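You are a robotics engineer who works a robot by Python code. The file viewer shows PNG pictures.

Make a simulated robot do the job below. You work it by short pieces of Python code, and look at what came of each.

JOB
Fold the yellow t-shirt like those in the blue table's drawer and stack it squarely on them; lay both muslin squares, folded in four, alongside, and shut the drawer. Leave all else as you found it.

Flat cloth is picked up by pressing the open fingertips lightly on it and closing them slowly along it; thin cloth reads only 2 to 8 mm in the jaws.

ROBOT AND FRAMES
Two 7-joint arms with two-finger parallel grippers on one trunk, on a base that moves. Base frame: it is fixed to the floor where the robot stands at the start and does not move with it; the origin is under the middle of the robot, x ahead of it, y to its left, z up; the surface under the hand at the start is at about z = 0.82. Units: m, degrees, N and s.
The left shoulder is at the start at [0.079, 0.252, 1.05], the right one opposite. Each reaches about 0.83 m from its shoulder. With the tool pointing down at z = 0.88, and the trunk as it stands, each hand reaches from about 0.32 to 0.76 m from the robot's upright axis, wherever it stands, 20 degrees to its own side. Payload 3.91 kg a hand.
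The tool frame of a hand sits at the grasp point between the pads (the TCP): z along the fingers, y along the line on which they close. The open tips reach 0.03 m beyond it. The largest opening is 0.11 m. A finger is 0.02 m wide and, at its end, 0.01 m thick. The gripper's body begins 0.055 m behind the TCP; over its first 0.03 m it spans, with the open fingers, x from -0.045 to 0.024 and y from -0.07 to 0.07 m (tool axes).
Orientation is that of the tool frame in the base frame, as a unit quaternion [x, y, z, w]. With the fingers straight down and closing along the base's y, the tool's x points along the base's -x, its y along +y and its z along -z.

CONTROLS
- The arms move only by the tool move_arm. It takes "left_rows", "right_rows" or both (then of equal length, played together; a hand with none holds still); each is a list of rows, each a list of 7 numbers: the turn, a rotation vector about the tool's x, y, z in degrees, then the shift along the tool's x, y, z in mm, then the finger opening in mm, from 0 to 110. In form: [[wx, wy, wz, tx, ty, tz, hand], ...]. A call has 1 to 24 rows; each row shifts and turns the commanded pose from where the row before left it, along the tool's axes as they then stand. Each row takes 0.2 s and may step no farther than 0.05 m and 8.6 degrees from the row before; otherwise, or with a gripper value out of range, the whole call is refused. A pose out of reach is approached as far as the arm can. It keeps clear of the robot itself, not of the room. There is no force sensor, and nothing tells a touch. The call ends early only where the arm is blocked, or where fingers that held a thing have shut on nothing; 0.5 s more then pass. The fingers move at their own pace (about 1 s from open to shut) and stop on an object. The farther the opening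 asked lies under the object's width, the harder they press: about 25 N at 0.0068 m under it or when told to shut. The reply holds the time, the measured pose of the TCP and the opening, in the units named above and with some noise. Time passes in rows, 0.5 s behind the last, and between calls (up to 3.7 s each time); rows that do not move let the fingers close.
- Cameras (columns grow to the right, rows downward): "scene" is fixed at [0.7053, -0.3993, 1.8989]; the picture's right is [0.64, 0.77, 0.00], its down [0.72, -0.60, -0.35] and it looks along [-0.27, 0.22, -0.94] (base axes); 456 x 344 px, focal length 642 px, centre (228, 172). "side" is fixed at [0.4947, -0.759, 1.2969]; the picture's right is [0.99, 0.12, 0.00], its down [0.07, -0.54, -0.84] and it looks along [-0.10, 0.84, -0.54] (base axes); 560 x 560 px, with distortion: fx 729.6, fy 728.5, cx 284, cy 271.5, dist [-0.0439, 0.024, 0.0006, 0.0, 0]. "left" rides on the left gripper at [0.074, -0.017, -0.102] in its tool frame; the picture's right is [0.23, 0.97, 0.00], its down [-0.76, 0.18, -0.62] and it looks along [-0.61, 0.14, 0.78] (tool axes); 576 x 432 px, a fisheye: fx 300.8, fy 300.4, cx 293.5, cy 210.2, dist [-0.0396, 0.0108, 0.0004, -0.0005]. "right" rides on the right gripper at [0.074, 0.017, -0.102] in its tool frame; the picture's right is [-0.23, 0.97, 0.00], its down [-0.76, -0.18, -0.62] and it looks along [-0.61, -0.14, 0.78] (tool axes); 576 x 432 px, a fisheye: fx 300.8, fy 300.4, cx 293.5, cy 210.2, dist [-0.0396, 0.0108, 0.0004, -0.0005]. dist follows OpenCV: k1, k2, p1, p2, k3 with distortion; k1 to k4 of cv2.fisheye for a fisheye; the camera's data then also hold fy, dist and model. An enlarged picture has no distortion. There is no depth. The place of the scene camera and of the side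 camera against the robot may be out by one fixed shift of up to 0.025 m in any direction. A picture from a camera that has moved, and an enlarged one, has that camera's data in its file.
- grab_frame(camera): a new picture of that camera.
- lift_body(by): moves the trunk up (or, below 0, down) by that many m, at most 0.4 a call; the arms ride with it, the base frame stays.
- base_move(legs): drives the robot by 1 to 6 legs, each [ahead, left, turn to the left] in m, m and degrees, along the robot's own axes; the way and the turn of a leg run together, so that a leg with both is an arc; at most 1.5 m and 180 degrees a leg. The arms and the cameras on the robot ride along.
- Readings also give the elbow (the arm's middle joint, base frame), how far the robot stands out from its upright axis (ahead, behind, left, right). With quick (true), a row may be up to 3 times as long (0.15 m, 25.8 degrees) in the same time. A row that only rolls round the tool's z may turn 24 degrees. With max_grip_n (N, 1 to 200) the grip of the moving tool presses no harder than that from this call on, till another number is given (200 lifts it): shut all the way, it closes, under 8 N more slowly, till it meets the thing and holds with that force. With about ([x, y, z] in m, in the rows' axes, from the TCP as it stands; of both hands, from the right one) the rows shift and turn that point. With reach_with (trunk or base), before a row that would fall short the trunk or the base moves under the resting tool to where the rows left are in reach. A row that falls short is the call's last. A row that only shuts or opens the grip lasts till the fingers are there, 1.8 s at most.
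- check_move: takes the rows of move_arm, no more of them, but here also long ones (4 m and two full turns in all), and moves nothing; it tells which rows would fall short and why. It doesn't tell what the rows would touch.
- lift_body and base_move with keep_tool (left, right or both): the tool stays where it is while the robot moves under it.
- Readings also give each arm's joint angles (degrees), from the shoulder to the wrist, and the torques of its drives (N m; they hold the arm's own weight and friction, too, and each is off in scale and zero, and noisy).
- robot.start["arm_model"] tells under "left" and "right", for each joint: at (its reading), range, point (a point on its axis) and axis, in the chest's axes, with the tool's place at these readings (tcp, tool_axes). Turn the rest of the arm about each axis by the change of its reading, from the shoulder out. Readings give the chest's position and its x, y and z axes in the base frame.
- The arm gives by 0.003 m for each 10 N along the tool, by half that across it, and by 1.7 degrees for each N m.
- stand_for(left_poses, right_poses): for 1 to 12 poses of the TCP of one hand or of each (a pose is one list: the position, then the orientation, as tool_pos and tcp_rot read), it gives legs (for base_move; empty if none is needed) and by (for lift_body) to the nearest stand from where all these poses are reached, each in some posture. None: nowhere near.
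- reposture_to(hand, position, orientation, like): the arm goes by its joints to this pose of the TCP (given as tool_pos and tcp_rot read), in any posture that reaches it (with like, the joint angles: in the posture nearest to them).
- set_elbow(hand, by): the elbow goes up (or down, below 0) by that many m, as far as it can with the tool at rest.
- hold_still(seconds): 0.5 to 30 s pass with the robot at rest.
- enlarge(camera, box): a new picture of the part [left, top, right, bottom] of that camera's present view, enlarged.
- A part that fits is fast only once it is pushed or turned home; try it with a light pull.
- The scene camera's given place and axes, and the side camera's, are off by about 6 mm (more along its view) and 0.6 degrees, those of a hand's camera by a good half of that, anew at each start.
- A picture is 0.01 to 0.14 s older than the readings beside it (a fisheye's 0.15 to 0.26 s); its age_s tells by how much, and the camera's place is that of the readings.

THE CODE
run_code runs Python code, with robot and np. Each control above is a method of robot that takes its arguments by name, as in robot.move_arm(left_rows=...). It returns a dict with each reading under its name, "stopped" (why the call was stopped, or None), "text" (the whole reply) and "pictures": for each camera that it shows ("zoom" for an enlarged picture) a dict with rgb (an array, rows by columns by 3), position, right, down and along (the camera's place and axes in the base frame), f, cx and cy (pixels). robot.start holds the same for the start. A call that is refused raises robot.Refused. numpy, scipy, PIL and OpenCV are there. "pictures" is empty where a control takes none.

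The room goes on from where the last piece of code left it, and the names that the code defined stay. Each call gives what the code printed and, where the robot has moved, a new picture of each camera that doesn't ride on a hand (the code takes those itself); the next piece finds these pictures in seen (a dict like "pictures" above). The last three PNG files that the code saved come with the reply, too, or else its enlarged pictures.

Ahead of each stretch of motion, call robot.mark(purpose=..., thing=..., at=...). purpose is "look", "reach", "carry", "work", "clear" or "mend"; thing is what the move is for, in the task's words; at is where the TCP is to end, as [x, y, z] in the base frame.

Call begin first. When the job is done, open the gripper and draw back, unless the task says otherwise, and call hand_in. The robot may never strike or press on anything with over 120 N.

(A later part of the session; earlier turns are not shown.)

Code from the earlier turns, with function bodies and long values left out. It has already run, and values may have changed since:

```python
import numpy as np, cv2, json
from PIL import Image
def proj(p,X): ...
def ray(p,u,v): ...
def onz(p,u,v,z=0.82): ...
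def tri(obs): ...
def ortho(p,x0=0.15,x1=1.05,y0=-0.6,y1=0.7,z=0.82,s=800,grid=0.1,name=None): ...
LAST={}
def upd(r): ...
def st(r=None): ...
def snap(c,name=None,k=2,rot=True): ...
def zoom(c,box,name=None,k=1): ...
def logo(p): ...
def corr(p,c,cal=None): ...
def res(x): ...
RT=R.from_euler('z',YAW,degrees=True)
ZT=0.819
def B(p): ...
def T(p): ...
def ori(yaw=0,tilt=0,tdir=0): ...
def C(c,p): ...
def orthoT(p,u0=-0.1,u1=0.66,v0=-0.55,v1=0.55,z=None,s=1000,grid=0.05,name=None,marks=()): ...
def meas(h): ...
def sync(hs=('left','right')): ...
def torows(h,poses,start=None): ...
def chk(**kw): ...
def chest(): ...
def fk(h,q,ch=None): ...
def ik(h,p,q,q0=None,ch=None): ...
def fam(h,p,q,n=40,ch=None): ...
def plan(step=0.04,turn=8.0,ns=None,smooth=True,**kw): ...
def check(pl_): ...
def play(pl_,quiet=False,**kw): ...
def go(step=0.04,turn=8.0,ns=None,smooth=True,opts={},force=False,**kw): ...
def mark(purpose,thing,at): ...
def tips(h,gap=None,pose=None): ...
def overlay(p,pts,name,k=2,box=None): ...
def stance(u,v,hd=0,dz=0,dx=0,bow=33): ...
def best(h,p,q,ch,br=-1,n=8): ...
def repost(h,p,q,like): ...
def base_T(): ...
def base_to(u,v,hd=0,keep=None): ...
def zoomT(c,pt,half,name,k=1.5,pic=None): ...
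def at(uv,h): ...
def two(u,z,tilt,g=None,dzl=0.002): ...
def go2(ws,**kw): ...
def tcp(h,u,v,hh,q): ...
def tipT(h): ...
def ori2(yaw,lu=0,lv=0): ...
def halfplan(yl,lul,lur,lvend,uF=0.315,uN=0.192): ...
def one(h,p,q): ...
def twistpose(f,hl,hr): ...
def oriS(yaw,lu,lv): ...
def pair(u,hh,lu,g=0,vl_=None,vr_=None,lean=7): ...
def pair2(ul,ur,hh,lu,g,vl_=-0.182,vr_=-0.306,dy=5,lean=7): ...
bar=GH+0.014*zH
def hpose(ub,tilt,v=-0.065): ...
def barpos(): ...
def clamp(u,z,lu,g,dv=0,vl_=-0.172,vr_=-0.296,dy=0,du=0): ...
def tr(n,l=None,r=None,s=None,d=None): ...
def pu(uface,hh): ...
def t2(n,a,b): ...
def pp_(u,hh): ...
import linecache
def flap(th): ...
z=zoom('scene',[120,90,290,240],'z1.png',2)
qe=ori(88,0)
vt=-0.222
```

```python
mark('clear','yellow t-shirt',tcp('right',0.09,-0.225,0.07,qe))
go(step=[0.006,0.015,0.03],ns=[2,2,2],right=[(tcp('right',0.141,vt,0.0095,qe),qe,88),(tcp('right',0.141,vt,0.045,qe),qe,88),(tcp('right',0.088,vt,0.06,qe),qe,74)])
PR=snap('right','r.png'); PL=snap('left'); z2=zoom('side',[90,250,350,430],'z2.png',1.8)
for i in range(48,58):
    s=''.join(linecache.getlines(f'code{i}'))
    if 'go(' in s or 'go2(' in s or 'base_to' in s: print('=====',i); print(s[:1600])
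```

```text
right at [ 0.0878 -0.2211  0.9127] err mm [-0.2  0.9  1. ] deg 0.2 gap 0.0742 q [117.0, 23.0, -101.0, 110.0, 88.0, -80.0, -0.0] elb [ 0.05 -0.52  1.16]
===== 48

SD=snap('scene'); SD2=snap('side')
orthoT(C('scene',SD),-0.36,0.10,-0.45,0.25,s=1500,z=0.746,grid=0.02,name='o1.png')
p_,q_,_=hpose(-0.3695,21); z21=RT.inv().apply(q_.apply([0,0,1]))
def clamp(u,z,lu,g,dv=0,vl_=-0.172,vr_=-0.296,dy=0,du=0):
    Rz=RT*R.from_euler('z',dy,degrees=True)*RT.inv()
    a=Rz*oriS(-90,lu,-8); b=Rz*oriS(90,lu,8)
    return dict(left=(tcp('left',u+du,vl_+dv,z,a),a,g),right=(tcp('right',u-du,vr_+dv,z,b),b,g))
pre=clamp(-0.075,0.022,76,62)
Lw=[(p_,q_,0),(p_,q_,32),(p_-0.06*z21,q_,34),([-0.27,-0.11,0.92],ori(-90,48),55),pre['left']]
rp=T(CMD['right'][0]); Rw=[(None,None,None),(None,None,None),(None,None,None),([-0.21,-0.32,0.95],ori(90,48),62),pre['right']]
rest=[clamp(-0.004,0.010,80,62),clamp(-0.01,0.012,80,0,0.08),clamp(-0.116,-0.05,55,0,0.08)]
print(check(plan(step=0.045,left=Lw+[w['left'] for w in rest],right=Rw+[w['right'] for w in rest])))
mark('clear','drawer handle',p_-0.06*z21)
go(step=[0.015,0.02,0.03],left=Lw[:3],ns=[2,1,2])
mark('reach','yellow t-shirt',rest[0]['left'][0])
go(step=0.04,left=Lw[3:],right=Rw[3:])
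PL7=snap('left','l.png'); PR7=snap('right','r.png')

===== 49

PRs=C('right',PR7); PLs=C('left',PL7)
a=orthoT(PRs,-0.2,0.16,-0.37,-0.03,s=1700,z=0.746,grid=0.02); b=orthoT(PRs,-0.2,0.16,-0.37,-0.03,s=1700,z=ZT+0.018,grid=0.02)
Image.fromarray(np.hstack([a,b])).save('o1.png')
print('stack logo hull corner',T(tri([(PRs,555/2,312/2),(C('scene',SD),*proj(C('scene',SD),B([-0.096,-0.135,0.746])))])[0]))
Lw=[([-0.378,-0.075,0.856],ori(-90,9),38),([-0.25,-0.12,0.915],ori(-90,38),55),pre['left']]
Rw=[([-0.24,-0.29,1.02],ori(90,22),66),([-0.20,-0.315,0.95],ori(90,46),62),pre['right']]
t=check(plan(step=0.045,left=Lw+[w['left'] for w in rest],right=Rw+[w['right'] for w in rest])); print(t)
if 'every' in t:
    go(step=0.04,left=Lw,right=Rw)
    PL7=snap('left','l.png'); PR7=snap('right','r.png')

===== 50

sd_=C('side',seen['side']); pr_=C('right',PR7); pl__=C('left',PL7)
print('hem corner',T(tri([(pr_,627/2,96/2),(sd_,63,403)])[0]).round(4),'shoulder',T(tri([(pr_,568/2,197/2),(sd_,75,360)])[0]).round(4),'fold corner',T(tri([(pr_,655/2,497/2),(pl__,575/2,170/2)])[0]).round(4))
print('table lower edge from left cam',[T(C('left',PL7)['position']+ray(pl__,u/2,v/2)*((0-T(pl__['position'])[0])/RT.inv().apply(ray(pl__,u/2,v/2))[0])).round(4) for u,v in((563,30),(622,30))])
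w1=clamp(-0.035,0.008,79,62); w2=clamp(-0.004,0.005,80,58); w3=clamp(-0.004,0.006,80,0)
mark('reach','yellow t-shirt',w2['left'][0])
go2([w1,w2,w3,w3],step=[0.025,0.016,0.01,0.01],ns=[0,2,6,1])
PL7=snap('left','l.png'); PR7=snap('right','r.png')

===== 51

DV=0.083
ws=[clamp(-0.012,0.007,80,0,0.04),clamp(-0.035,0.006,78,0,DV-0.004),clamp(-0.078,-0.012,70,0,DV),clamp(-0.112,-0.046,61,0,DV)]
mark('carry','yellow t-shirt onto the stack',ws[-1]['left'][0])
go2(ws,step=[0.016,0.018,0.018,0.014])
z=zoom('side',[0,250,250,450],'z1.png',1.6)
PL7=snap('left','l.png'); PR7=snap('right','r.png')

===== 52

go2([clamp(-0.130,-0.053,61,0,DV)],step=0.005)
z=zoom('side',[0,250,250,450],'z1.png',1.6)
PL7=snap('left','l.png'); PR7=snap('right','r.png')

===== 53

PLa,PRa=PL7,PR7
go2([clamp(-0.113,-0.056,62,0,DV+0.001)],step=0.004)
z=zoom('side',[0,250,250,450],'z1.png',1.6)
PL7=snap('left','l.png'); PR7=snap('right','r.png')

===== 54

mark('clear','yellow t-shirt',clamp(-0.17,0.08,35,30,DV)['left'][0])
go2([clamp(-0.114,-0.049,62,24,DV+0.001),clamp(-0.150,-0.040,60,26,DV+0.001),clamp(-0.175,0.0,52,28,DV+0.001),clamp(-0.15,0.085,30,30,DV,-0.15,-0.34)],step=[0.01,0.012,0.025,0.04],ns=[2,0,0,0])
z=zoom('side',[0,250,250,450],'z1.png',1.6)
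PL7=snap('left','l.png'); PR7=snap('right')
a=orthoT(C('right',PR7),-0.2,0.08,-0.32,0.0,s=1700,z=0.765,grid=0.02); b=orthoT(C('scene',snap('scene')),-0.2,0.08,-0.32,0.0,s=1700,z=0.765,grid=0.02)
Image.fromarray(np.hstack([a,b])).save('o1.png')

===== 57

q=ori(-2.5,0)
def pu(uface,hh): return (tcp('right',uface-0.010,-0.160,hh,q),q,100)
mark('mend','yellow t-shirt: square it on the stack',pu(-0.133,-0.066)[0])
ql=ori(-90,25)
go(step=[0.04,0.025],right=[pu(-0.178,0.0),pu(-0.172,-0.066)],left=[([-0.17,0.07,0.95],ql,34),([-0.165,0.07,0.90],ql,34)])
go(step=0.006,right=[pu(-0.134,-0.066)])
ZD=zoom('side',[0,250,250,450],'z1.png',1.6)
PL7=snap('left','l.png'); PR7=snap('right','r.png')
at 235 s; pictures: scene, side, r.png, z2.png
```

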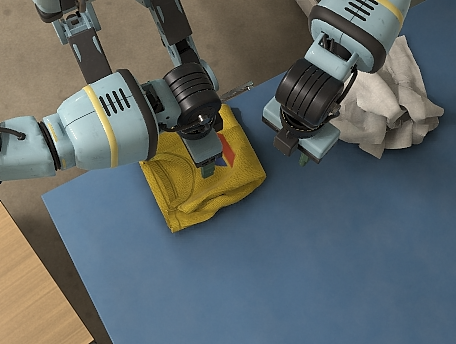

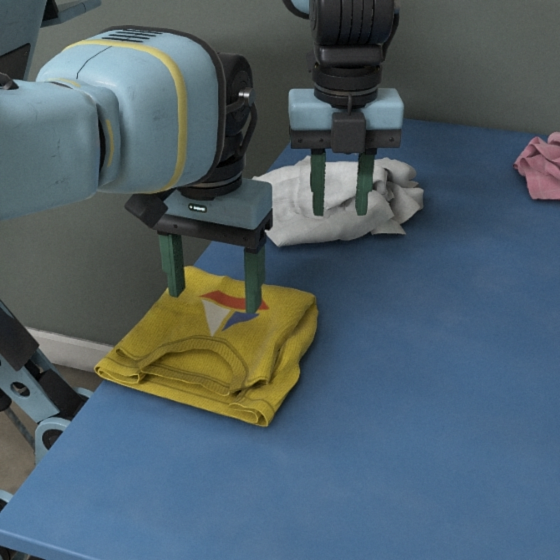

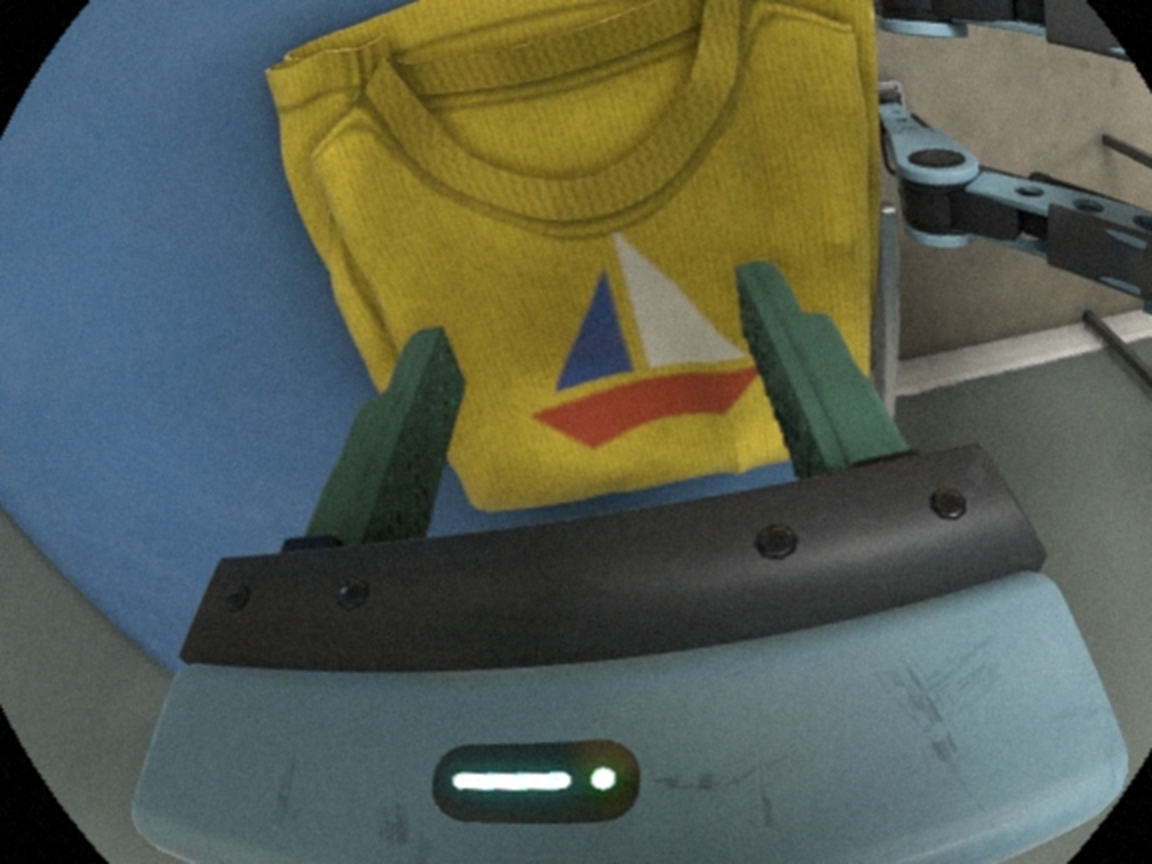

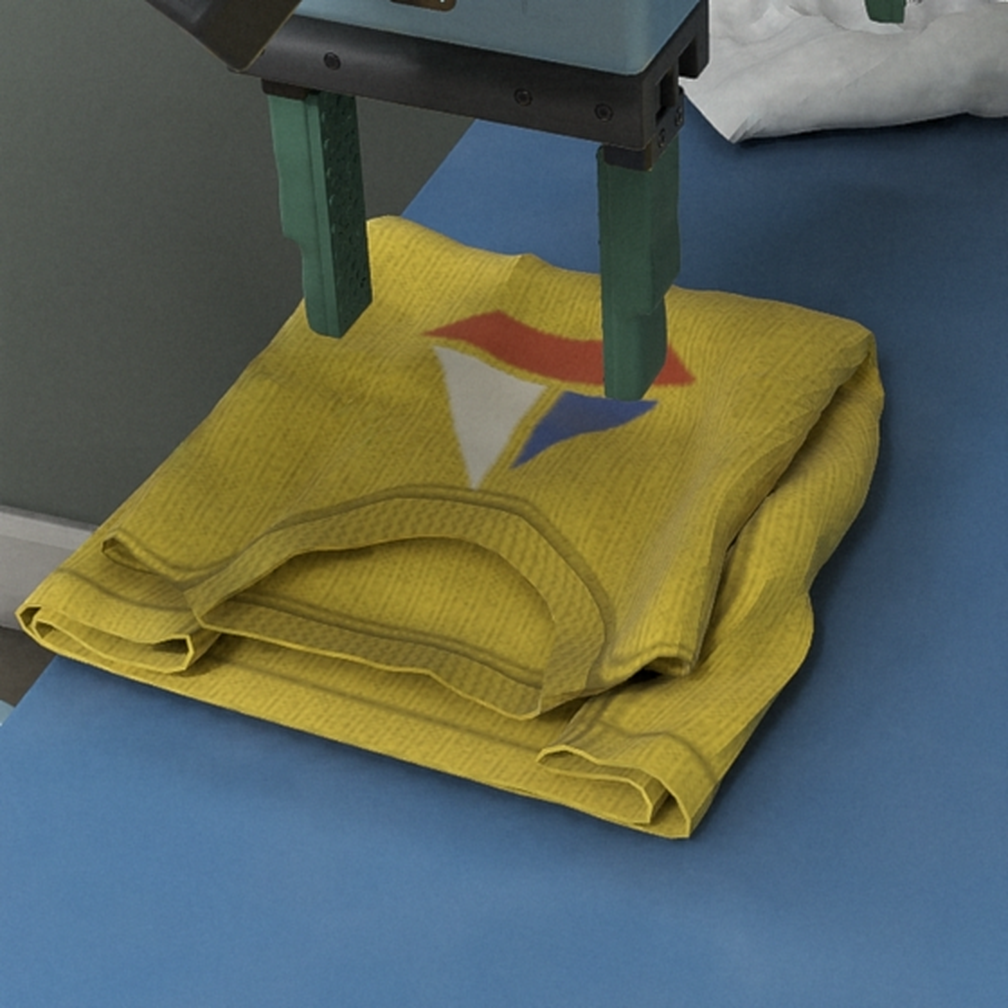

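```python
SP=snap('scene')
a=orthoT(C('right',PR),-0.04,0.22,-0.35,-0.09,s=2000,z=ZT+0.010,grid=0.02); b=orthoT(C('side',z2),-0.04,0.22,-0.35,-0.09,s=2000,z=ZT+0.010,grid=0.02); c=orthoT(C('left',PL),-0.04,0.22,-0.35,-0.09,s=2000,z=ZT+0.010,grid=0.02)
Image.fromarray(np.hstack([a,b,c])).save('o1.png')
```

```text
at 235 s; pictures: o1.png
```

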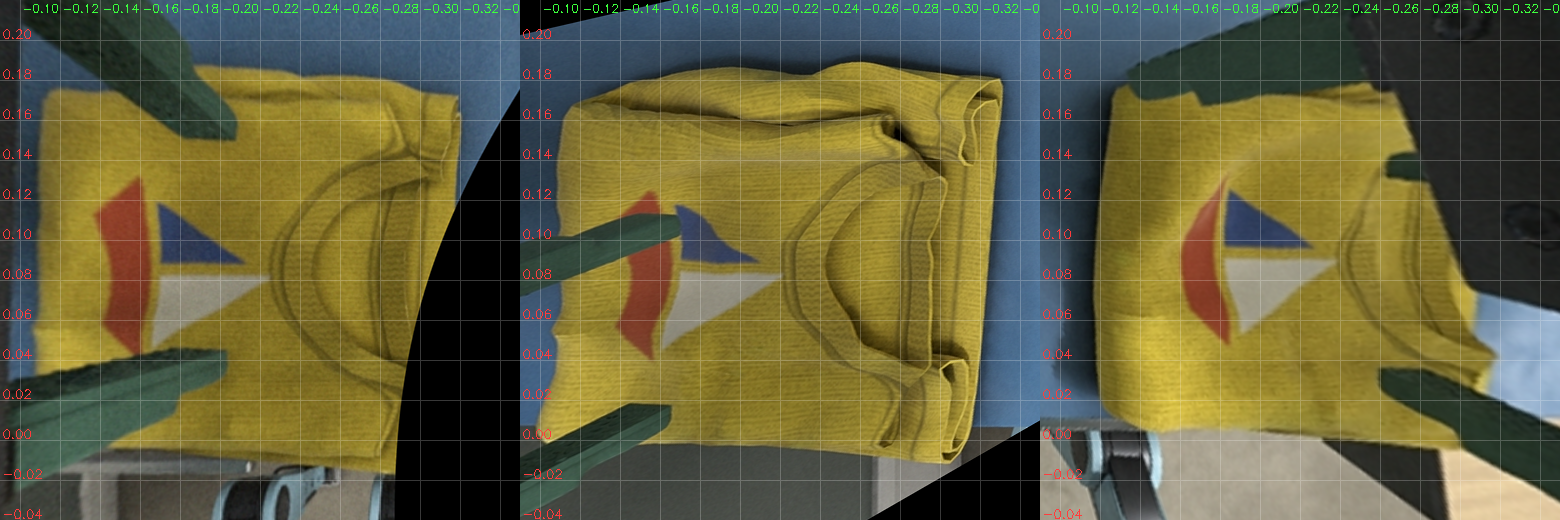

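```python
qe=ori(88,0); q1=ori(91.7,0)
mark('work','yellow t-shirt: slide it square to the edge',tcp('right',0.057,-0.241,0.007,q1))
go(step=[0.025,0.012,0.008],right=[(tcp('right',0.083,-0.219,0.03,qe),qe,74),(tcp('right',0.083,-0.219,0.0072,qe),qe,74),(tcp('right',0.057,-0.241,0.0072,q1),q1,74)],ns=[0,2,5],smooth=False)
mark('clear','yellow t-shirt',[0.07,-0.33,0.97])
go(step=[0.02,0.04],right=[(tcp('right',0.057,-0.241,0.045,q1),q1,74),([0.08,-0.33,0.97],ori(90,15),66)],left=[(None,None,38),([0.16,-0.055,0.96],ori(-90,20),38)])
mark('reach','drawer handle',hpose(-0.036,35)[0])
base_to(-0.675,-0.18,0)
z=zoom('scene',[100,80,290,250],'z1.png',2)
orthoT(C('scene',z),-0.06,0.20,-0.37,-0.10,s=3000,z=ZT+0.012,grid=0.02,name='o1.png');
```

```text
right at [ 0.0574 -0.239   0.8622] err mm [0.4 2.  3.3] deg 0.4 gap 0.0742 q [112.0, 25.0, -105.0, 116.0, 80.0, -77.0, 1.0] elb [ 0.04 -0.54  1.13]
right at [ 0.0797 -0.3292  0.9704] err mm [-0.3  0.8  0.4] deg 0.4 gap 0.0652 q [126.0, 44.0, -101.0, 132.0, 78.0, -81.0, -1.0] elb [-0.02 -0.63  1.19]
left at [ 0.1587 -0.0551  0.9603] err mm [-1.3 -0.1  0.3] deg 0.2 gap 0.0389 q [136.0, 30.0, -116.0, 116.0, 78.0, -66.0, -2.0] elb [0.01 0.22 1.24]
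base [-0.673 -0.183 -0.1  ] None t 241.7 [array([-0.184, -0.065,  0.961]), array([-0.262, -0.34 ,  0.971])]
at 242 s; pictures: scene, side, z1.png, o1.png
```

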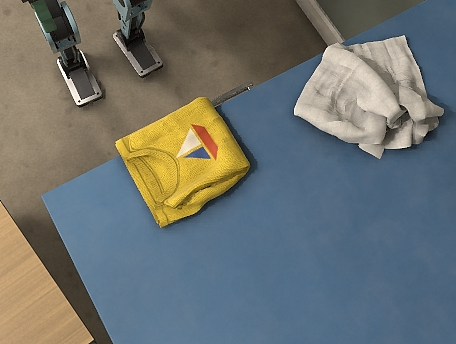

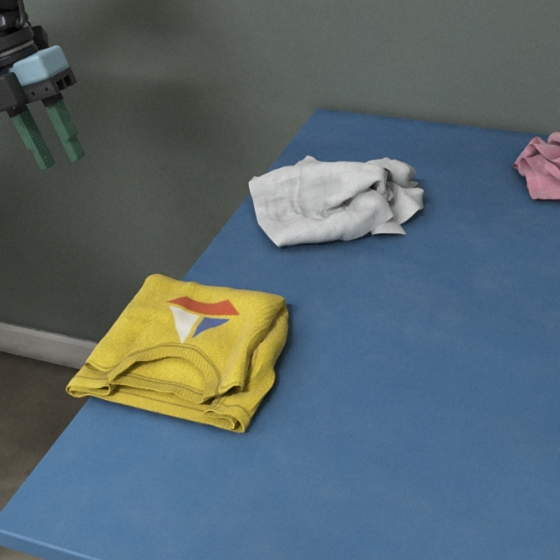

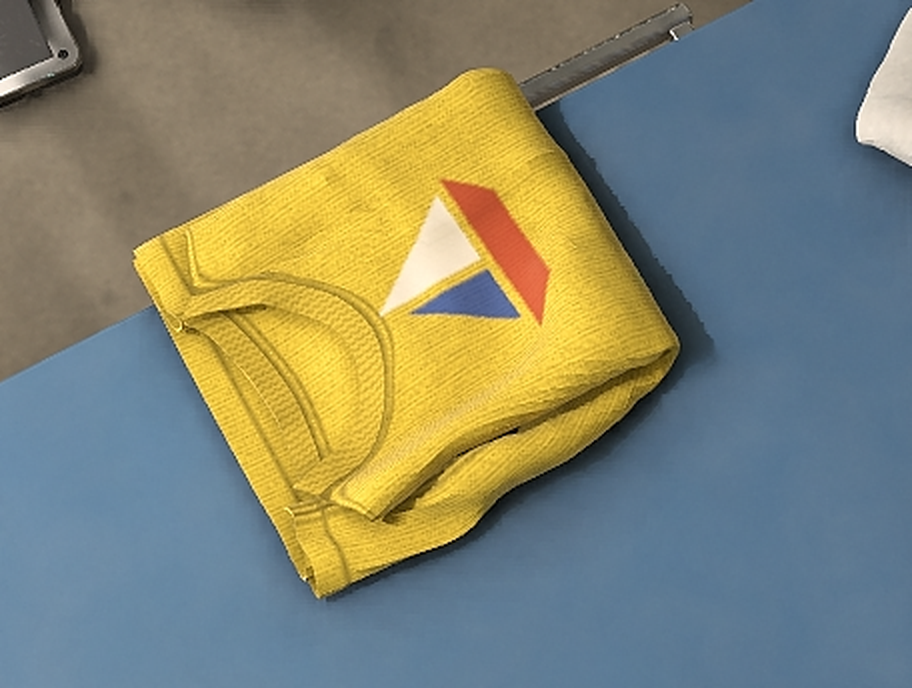

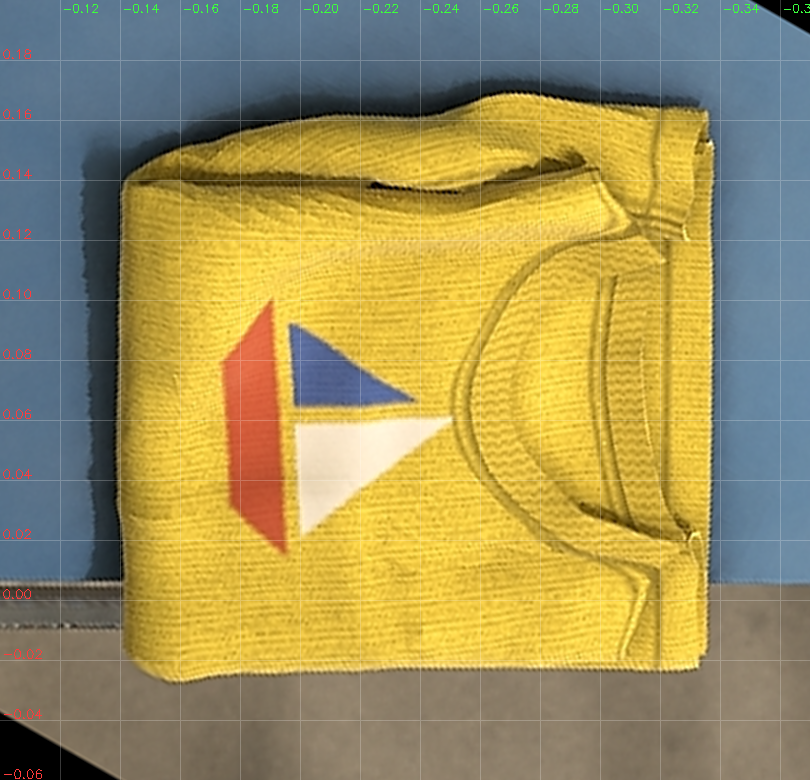

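```python
pg,qg,_=hpose(-0.0365,35); zg=RT.inv().apply(qg.apply([0,0,1]))
pull=[hpose(-0.056,35),hpose(-0.22,35),hpose(-0.355,22),hpose(-0.378,20)]
t=check(plan(step=0.045,left=[(pg-0.055*zg,qg,36),(pg,qg,36)]+pull)); print(t)
go(step=0.04,left=[(pg-0.055*zg,qg,36)])
PL=snap('left')
overlay(C('left',PL),tips('left')+[B([-0.0365,v,bar[2]]) for v in np.linspace(-0.1834,-0.0252,9)],'a.png')
```

```text
every row is in reach
left at [-0.0739 -0.0651  0.8059] err mm [ 2.1 -0.1 -1. ] deg 0.3 gap 0.0356 q [114.0, 21.0, -123.0, 91.0, 46.0, -52.0, 6.0] elb [-0.29  0.17  1.13]
at 243 s; pictures: scene, side, a.png
```

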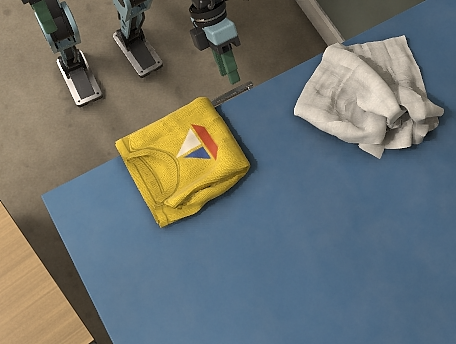

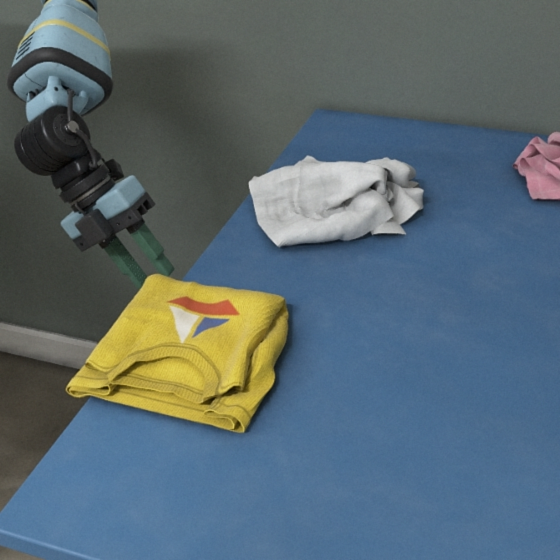

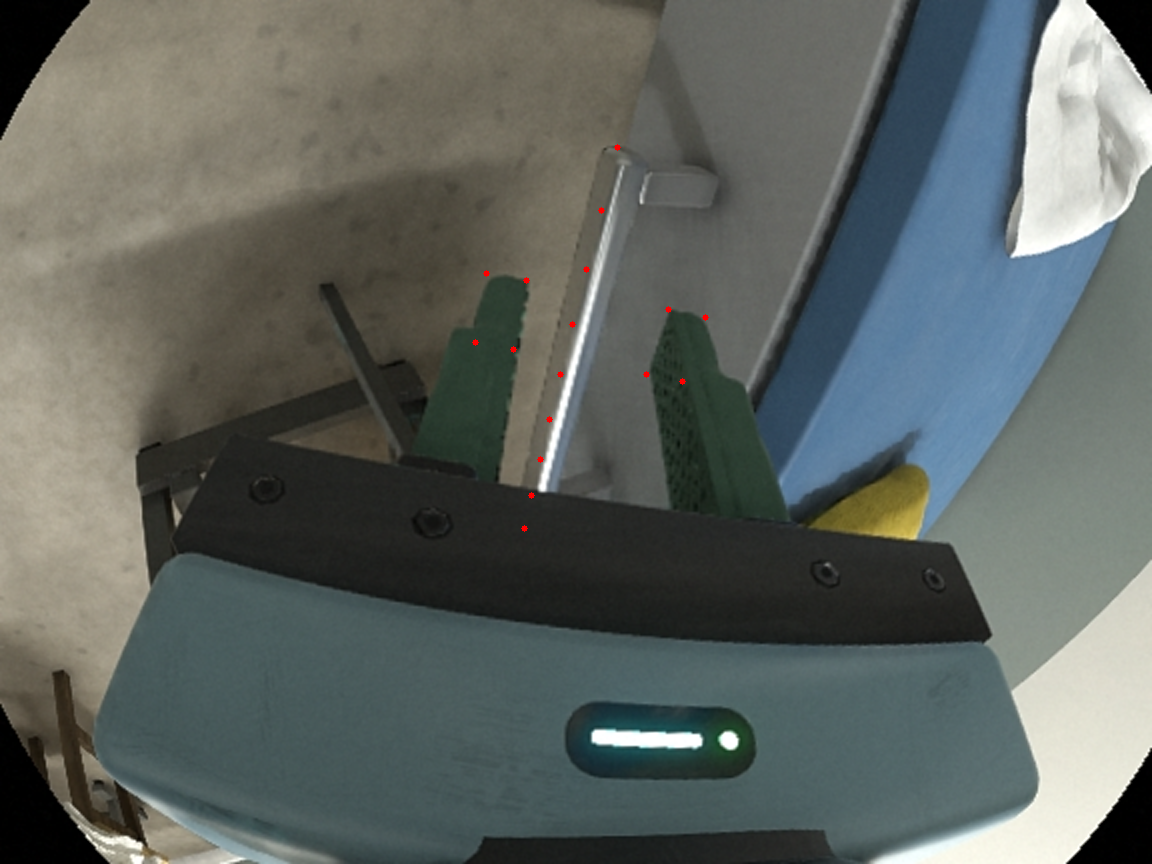

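```python
pg,qg,_=hpose(-0.0345,35)
go(step=0.028,left=[(pg,qg,33),(None,None,0)],ns=[2,1])
mark('work','open the drawer',pull[-1][0])
go(step=[0.012,0.04,0.035,0.01],left=pull)
print('bar',barpos(),LAST['left_joint torques'])
SD=snap('scene'); orthoT(C('scene',SD),-0.3,0.05,-0.35,0.05,s=2000,z=0.745,grid=0.02,name='o1.png');
```

```text
left at [-0.0416 -0.0655  0.7595] err mm [ 1.  -0.5 -2.3] deg 0.5 gap 0.0176 q [109.0, 16.0, -124.0, 77.0, 47.0, -46.0, 3.0] elb [-0.29  0.14  1.1 ]
left at [-0.3726 -0.0638  0.7616] err mm [10.2  1.2 -1.9] deg 0.7 gap 0.0158 q [102.0, 24.0, -128.0, 134.0, 32.0, -82.0, 36.0] elb [-0.31  0.19  1.06]
bar [-0.36767201 -0.06370255  0.7484935 ] [6.31, -3.68, 4.09, 12.1, 1.71, 2.26, 0.21]
at 248 s; pictures: scene, side, o1.png
```

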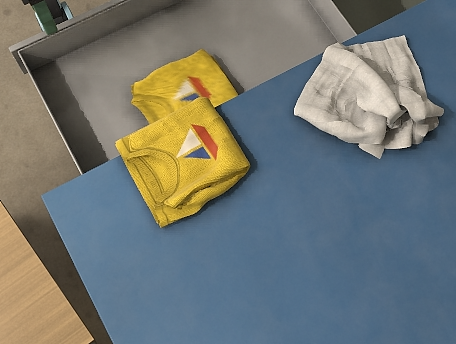

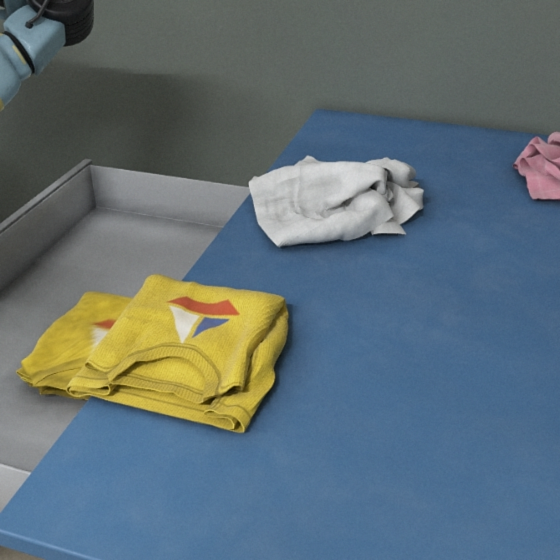

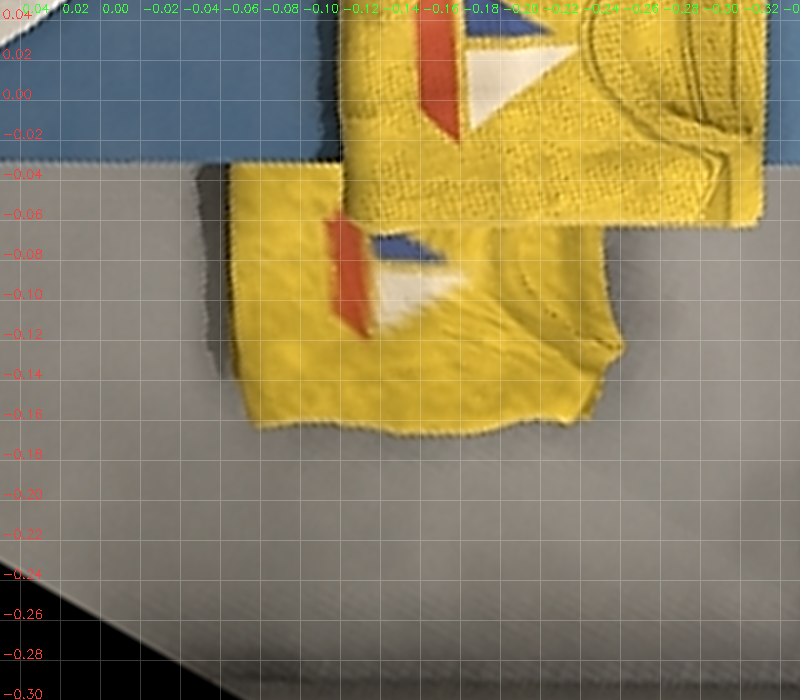

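```python
p_,q_,_=hpose(-0.368,20)
pre=clamp(-0.075,0.022,76,62,0.002)
Lw=[(p_,q_,0),(p_,q_,32),([-0.378,-0.068,0.815],ori(-90,13),34),([-0.365,-0.075,0.865],ori(-90,11),38),([-0.25,-0.12,0.915],ori(-90,38),55),pre['left']]
Rw=[(None,None,None),(None,None,None),(None,None,None),([-0.255,-0.335,0.97],ori(90,22),66),([-0.20,-0.315,0.95],ori(90,46),62),pre['right']]
DV=0.078
rest=[clamp(-0.004,0.005,80,58,0.002),clamp(-0.035,0.006,78,0,DV),clamp(-0.135,-0.05,58,0,DV)]
t=check(plan(step=0.045,left=Lw+[w['left'] for w in rest],right=Rw+[w['right'] for w in rest])); print(t)
if 'every' in t:
    mark('clear','drawer handle',[-0.365,-0.075,0.865])
    go(step=[0.015,0.02,0.03],left=Lw[:3],ns=[1,1,2])
    mark('reach','yellow t-shirt',rest[0]['left'][0])
    go(step=0.04,left=Lw[3:],right=Rw[3:])
    PL7=snap('left','l.png'); PR7=snap('right','r.png')
```

```text
every row is in reach
left at [-0.3763 -0.0678  0.8153] err mm [1.7 0.2 0.3] deg 0.1 gap 0.0349 q [110.0, 27.0, -122.0, 139.0, 49.0, -79.0, 31.0] elb [-0.31  0.2   1.11]
left at [-0.1006 -0.1655  0.8528] err mm [ 3.2  0.3 -1.2] deg 0.2 gap 0.0608 q [106.0, 10.0, -126.0, 98.0, -7.0, -80.0, 36.0] elb [-0.29  0.11  1.08]
right at [-0.1019 -0.2977  0.8501] err mm [ 1.9  0.4 -0.8] deg 0.2 gap 0.0623 q [102.0, 30.0, -121.0, 107.0, -19.0, -73.0, 31.0] elb [-0.32 -0.58  1.07]
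at 253 s; pictures: scene, side, l.png, r.png
```

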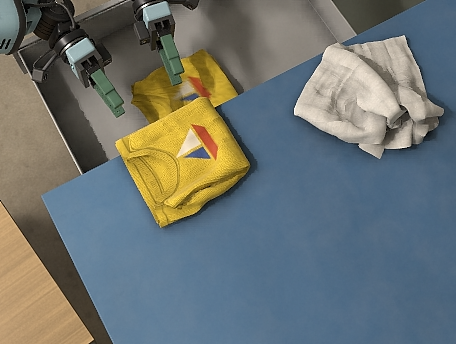

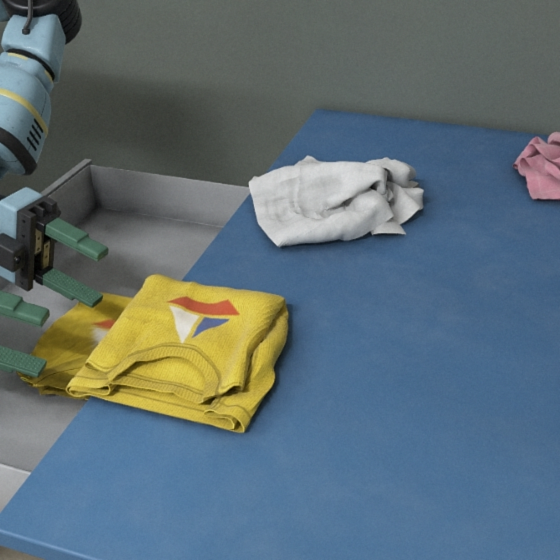

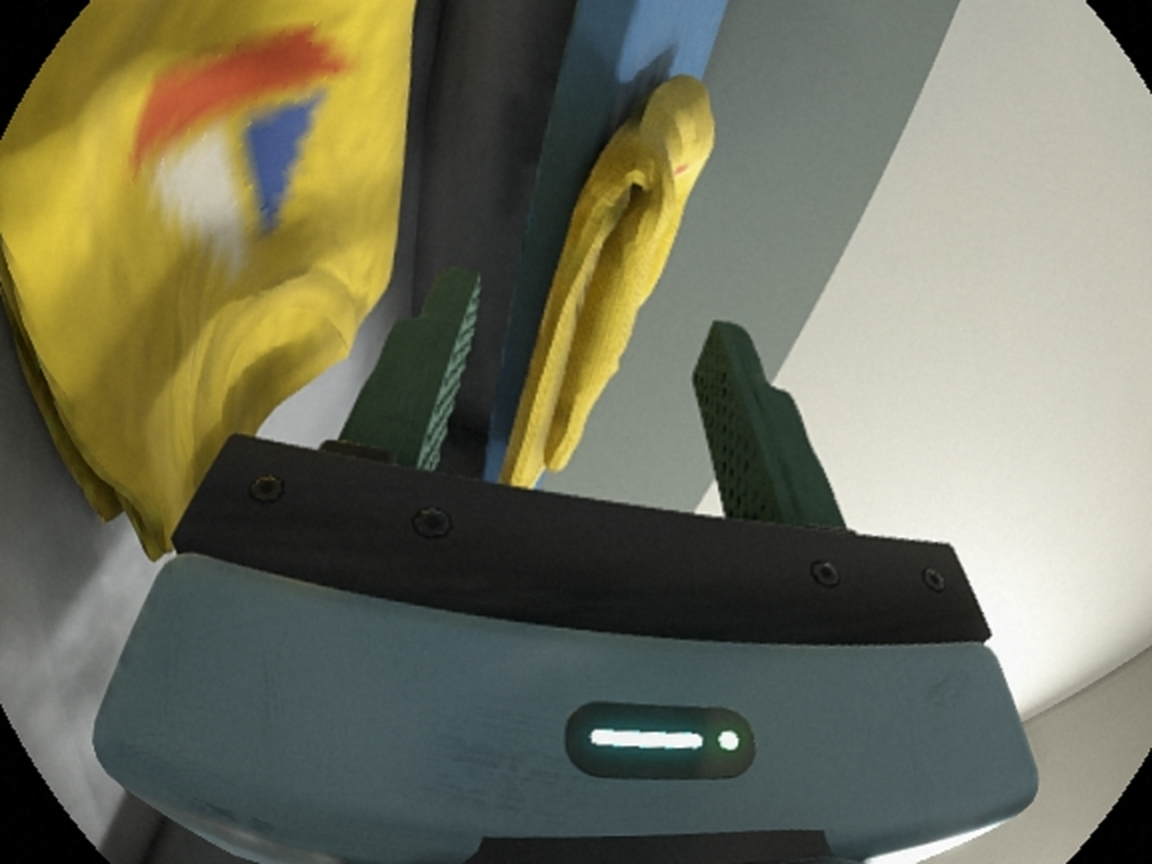

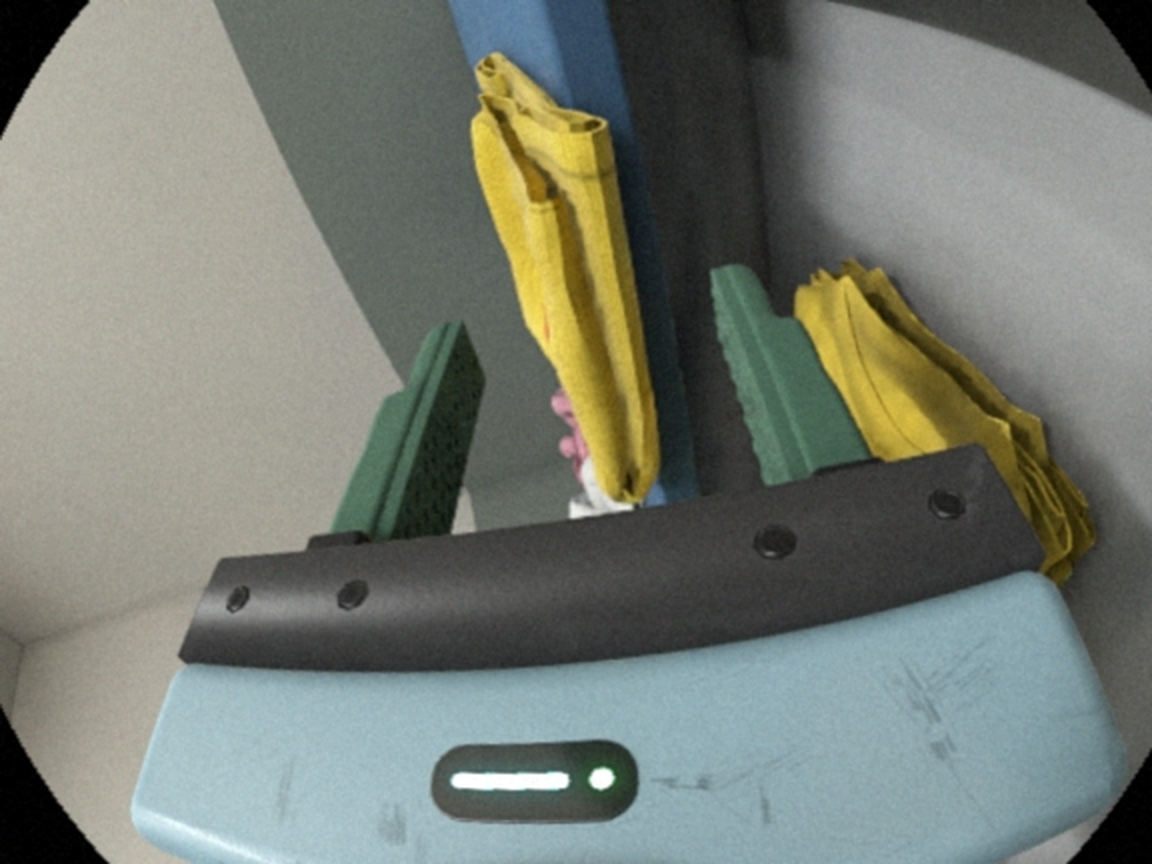

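```python
w1=clamp(-0.035,0.008,79,62,0.002); w2=clamp(-0.005,0.005,80,58,0.002); w3=clamp(-0.005,0.006,80,0,0.002)
mark('reach','yellow t-shirt',w2['left'][0])
go2([w1,w2,w3,w3],step=[0.025,0.016,0.01,0.01],ns=[0,2,6,1])
if min(LAST['left_finger_gap'],LAST['right_finger_gap'])>0.004:
    ws=[clamp(-0.012,0.007,80,0,0.038),clamp(-0.035,0.006,78,0,DV-0.003),clamp(-0.080,-0.012,70,0,DV),clamp(-0.120,-0.044,61,0,DV)]
    mark('carry','yellow t-shirt onto the stack',clamp(-0.145,-0.05,61,0,DV)['left'][0])
    go2(ws,step=[0.016,0.018,0.018,0.014])
z=zoom('side',[0,250,250,450],'z1.png',1.6)
PL7=snap('left','l.png'); PR7=snap('right','r.png')
```

```text
left at [-0.0314 -0.165   0.8349] err mm [ 2.9  0.9 -1.1] deg 0.3 gap 0.0072 q [101.0, 8.0, -123.0, 80.0, -13.0, -68.0, 37.0] elb [-0.29  0.1   1.05]
right at [-0.0326 -0.298   0.8326] err mm [ 1.6  0.2 -0.3] deg 0.3 gap 0.0068 q [99.0, 25.0, -120.0, 89.0, -23.0, -64.0, 36.0] elb [-0.32 -0.55  1.05]
left at [-0.1436 -0.0895  0.7938] err mm [ 2.4  0.3 -1.4] deg 0.2 gap 0.0072 q [101.0, 25.0, -124.0, 108.0, -5.0, -72.0, 31.0] elb [-0.31  0.19  1.06]
right at [-0.1439 -0.2226  0.7911] err mm [ 2.1 -0.4 -1. ] deg 0.2 gap 0.0068 q [97.0, 19.0, -118.0, 103.0, -3.0, -74.0, 27.0] elb [-0.31 -0.52  1.03]
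at 264 s; pictures: scene, side, z1.png, l.png, r.png
```

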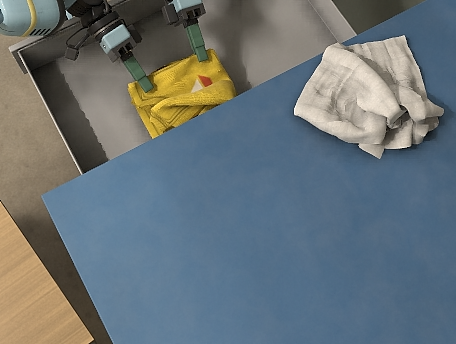

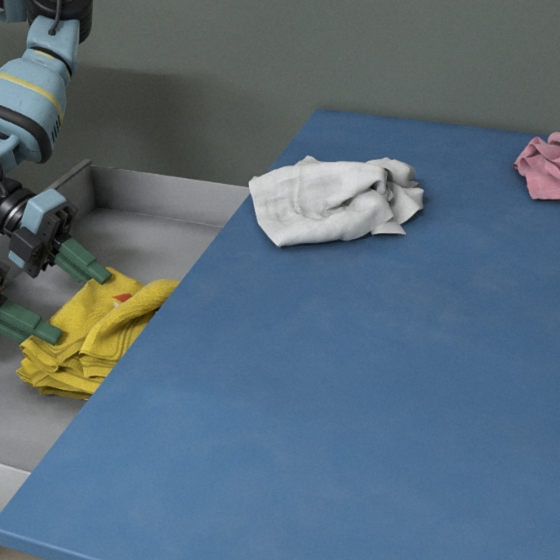

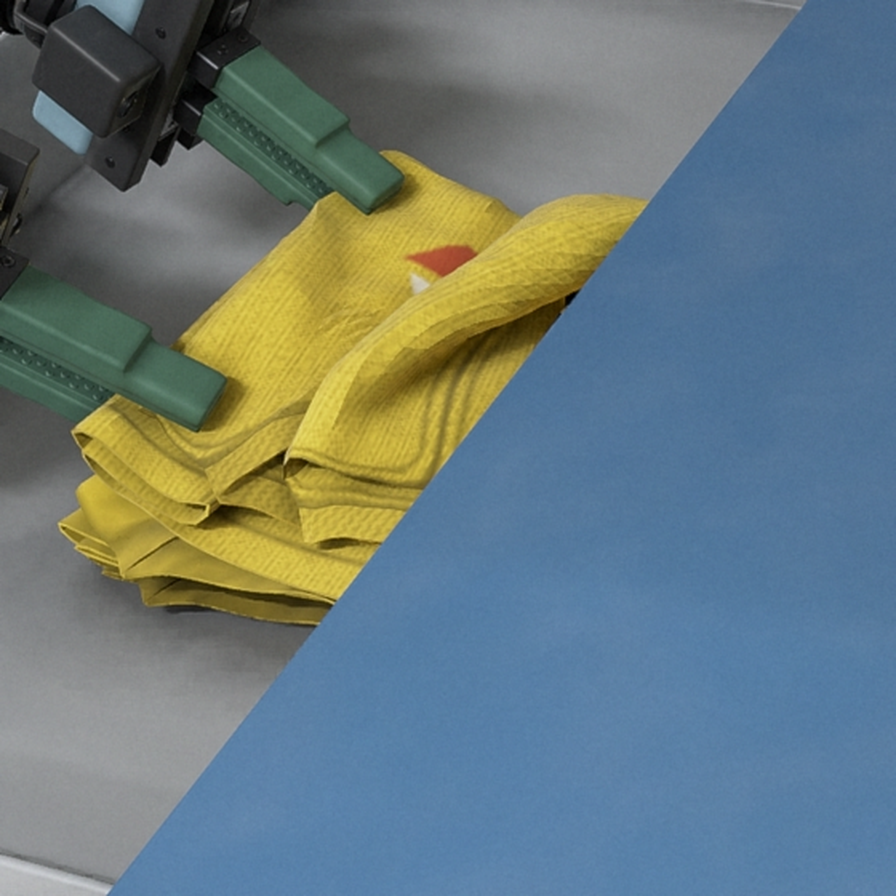

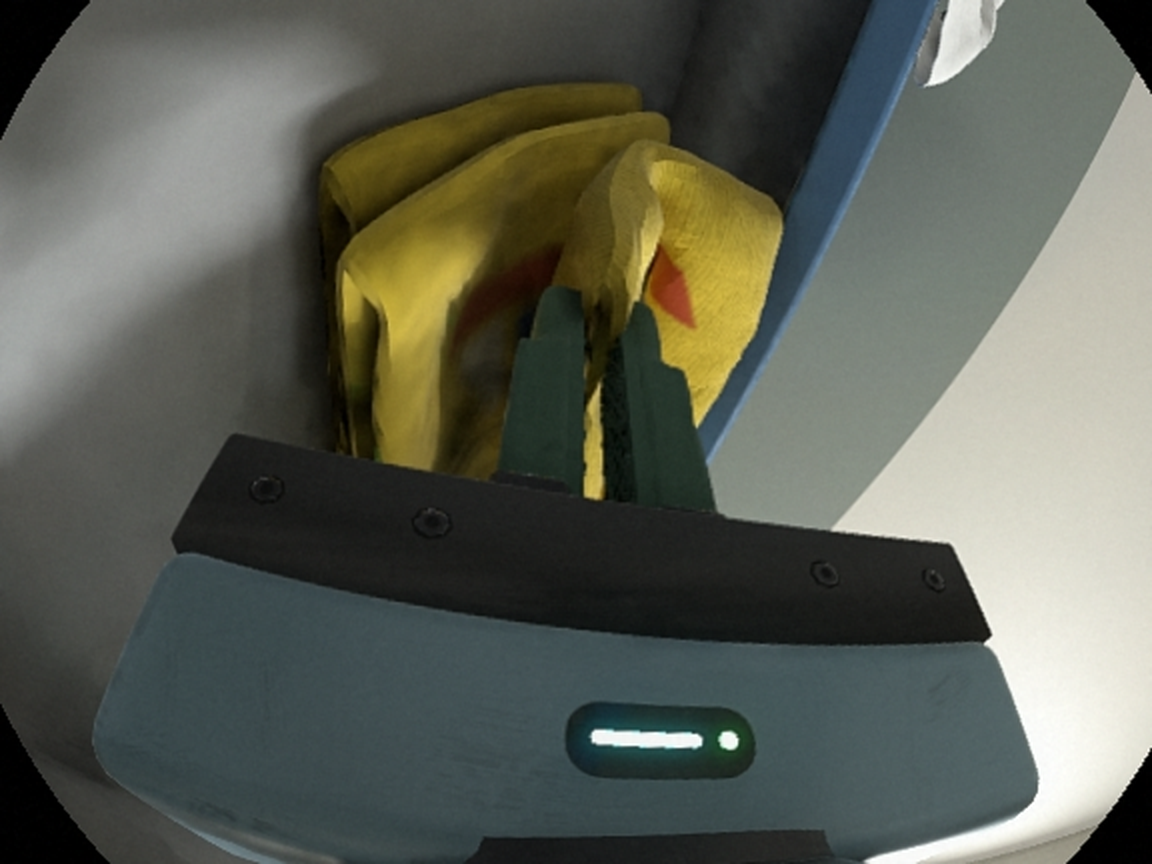

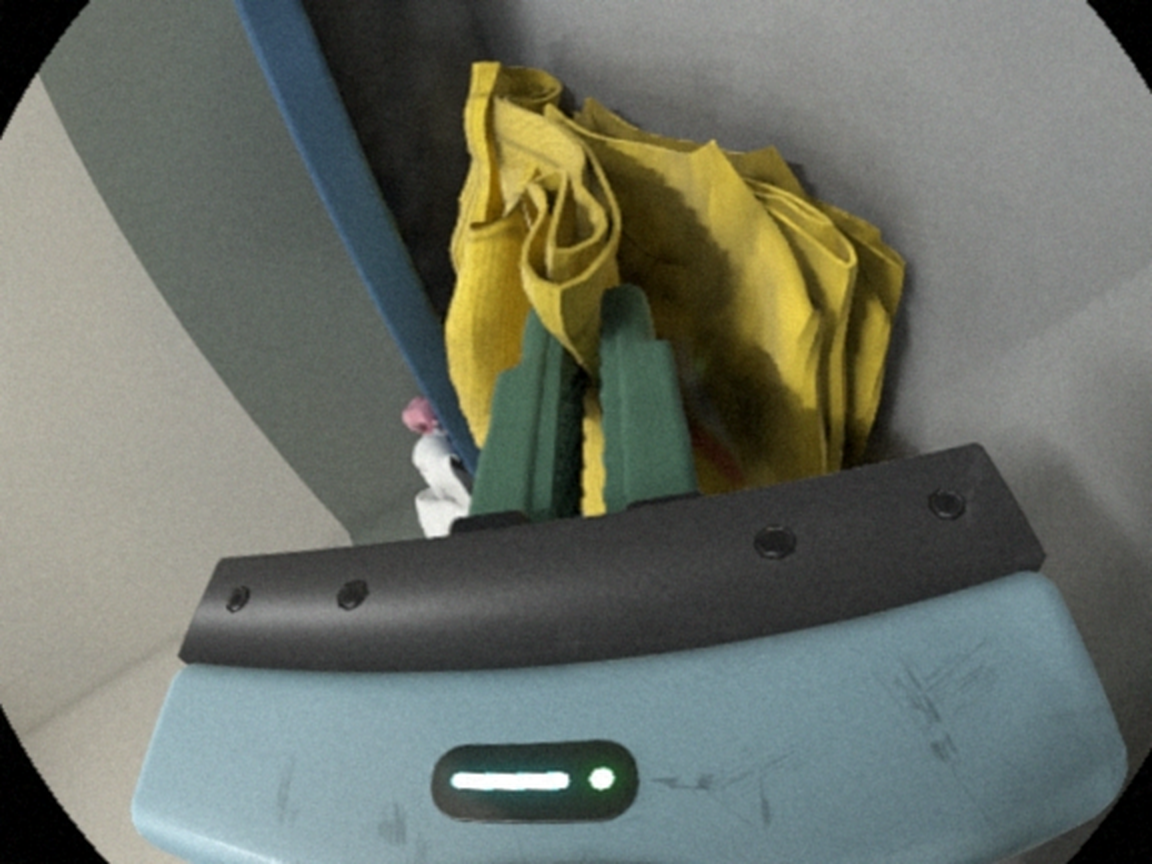

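```python
z=zoom('scene',[115,40,250,145],'z1.png',2.2)
z2=zoom('right',[200,10,480,260],'z2.png',1.7); z3=zoom('left',[150,30,430,260],'z3.png',1.7)
```

```text
at 264 s; pictures: z1.png, z2.png, z3.png
```

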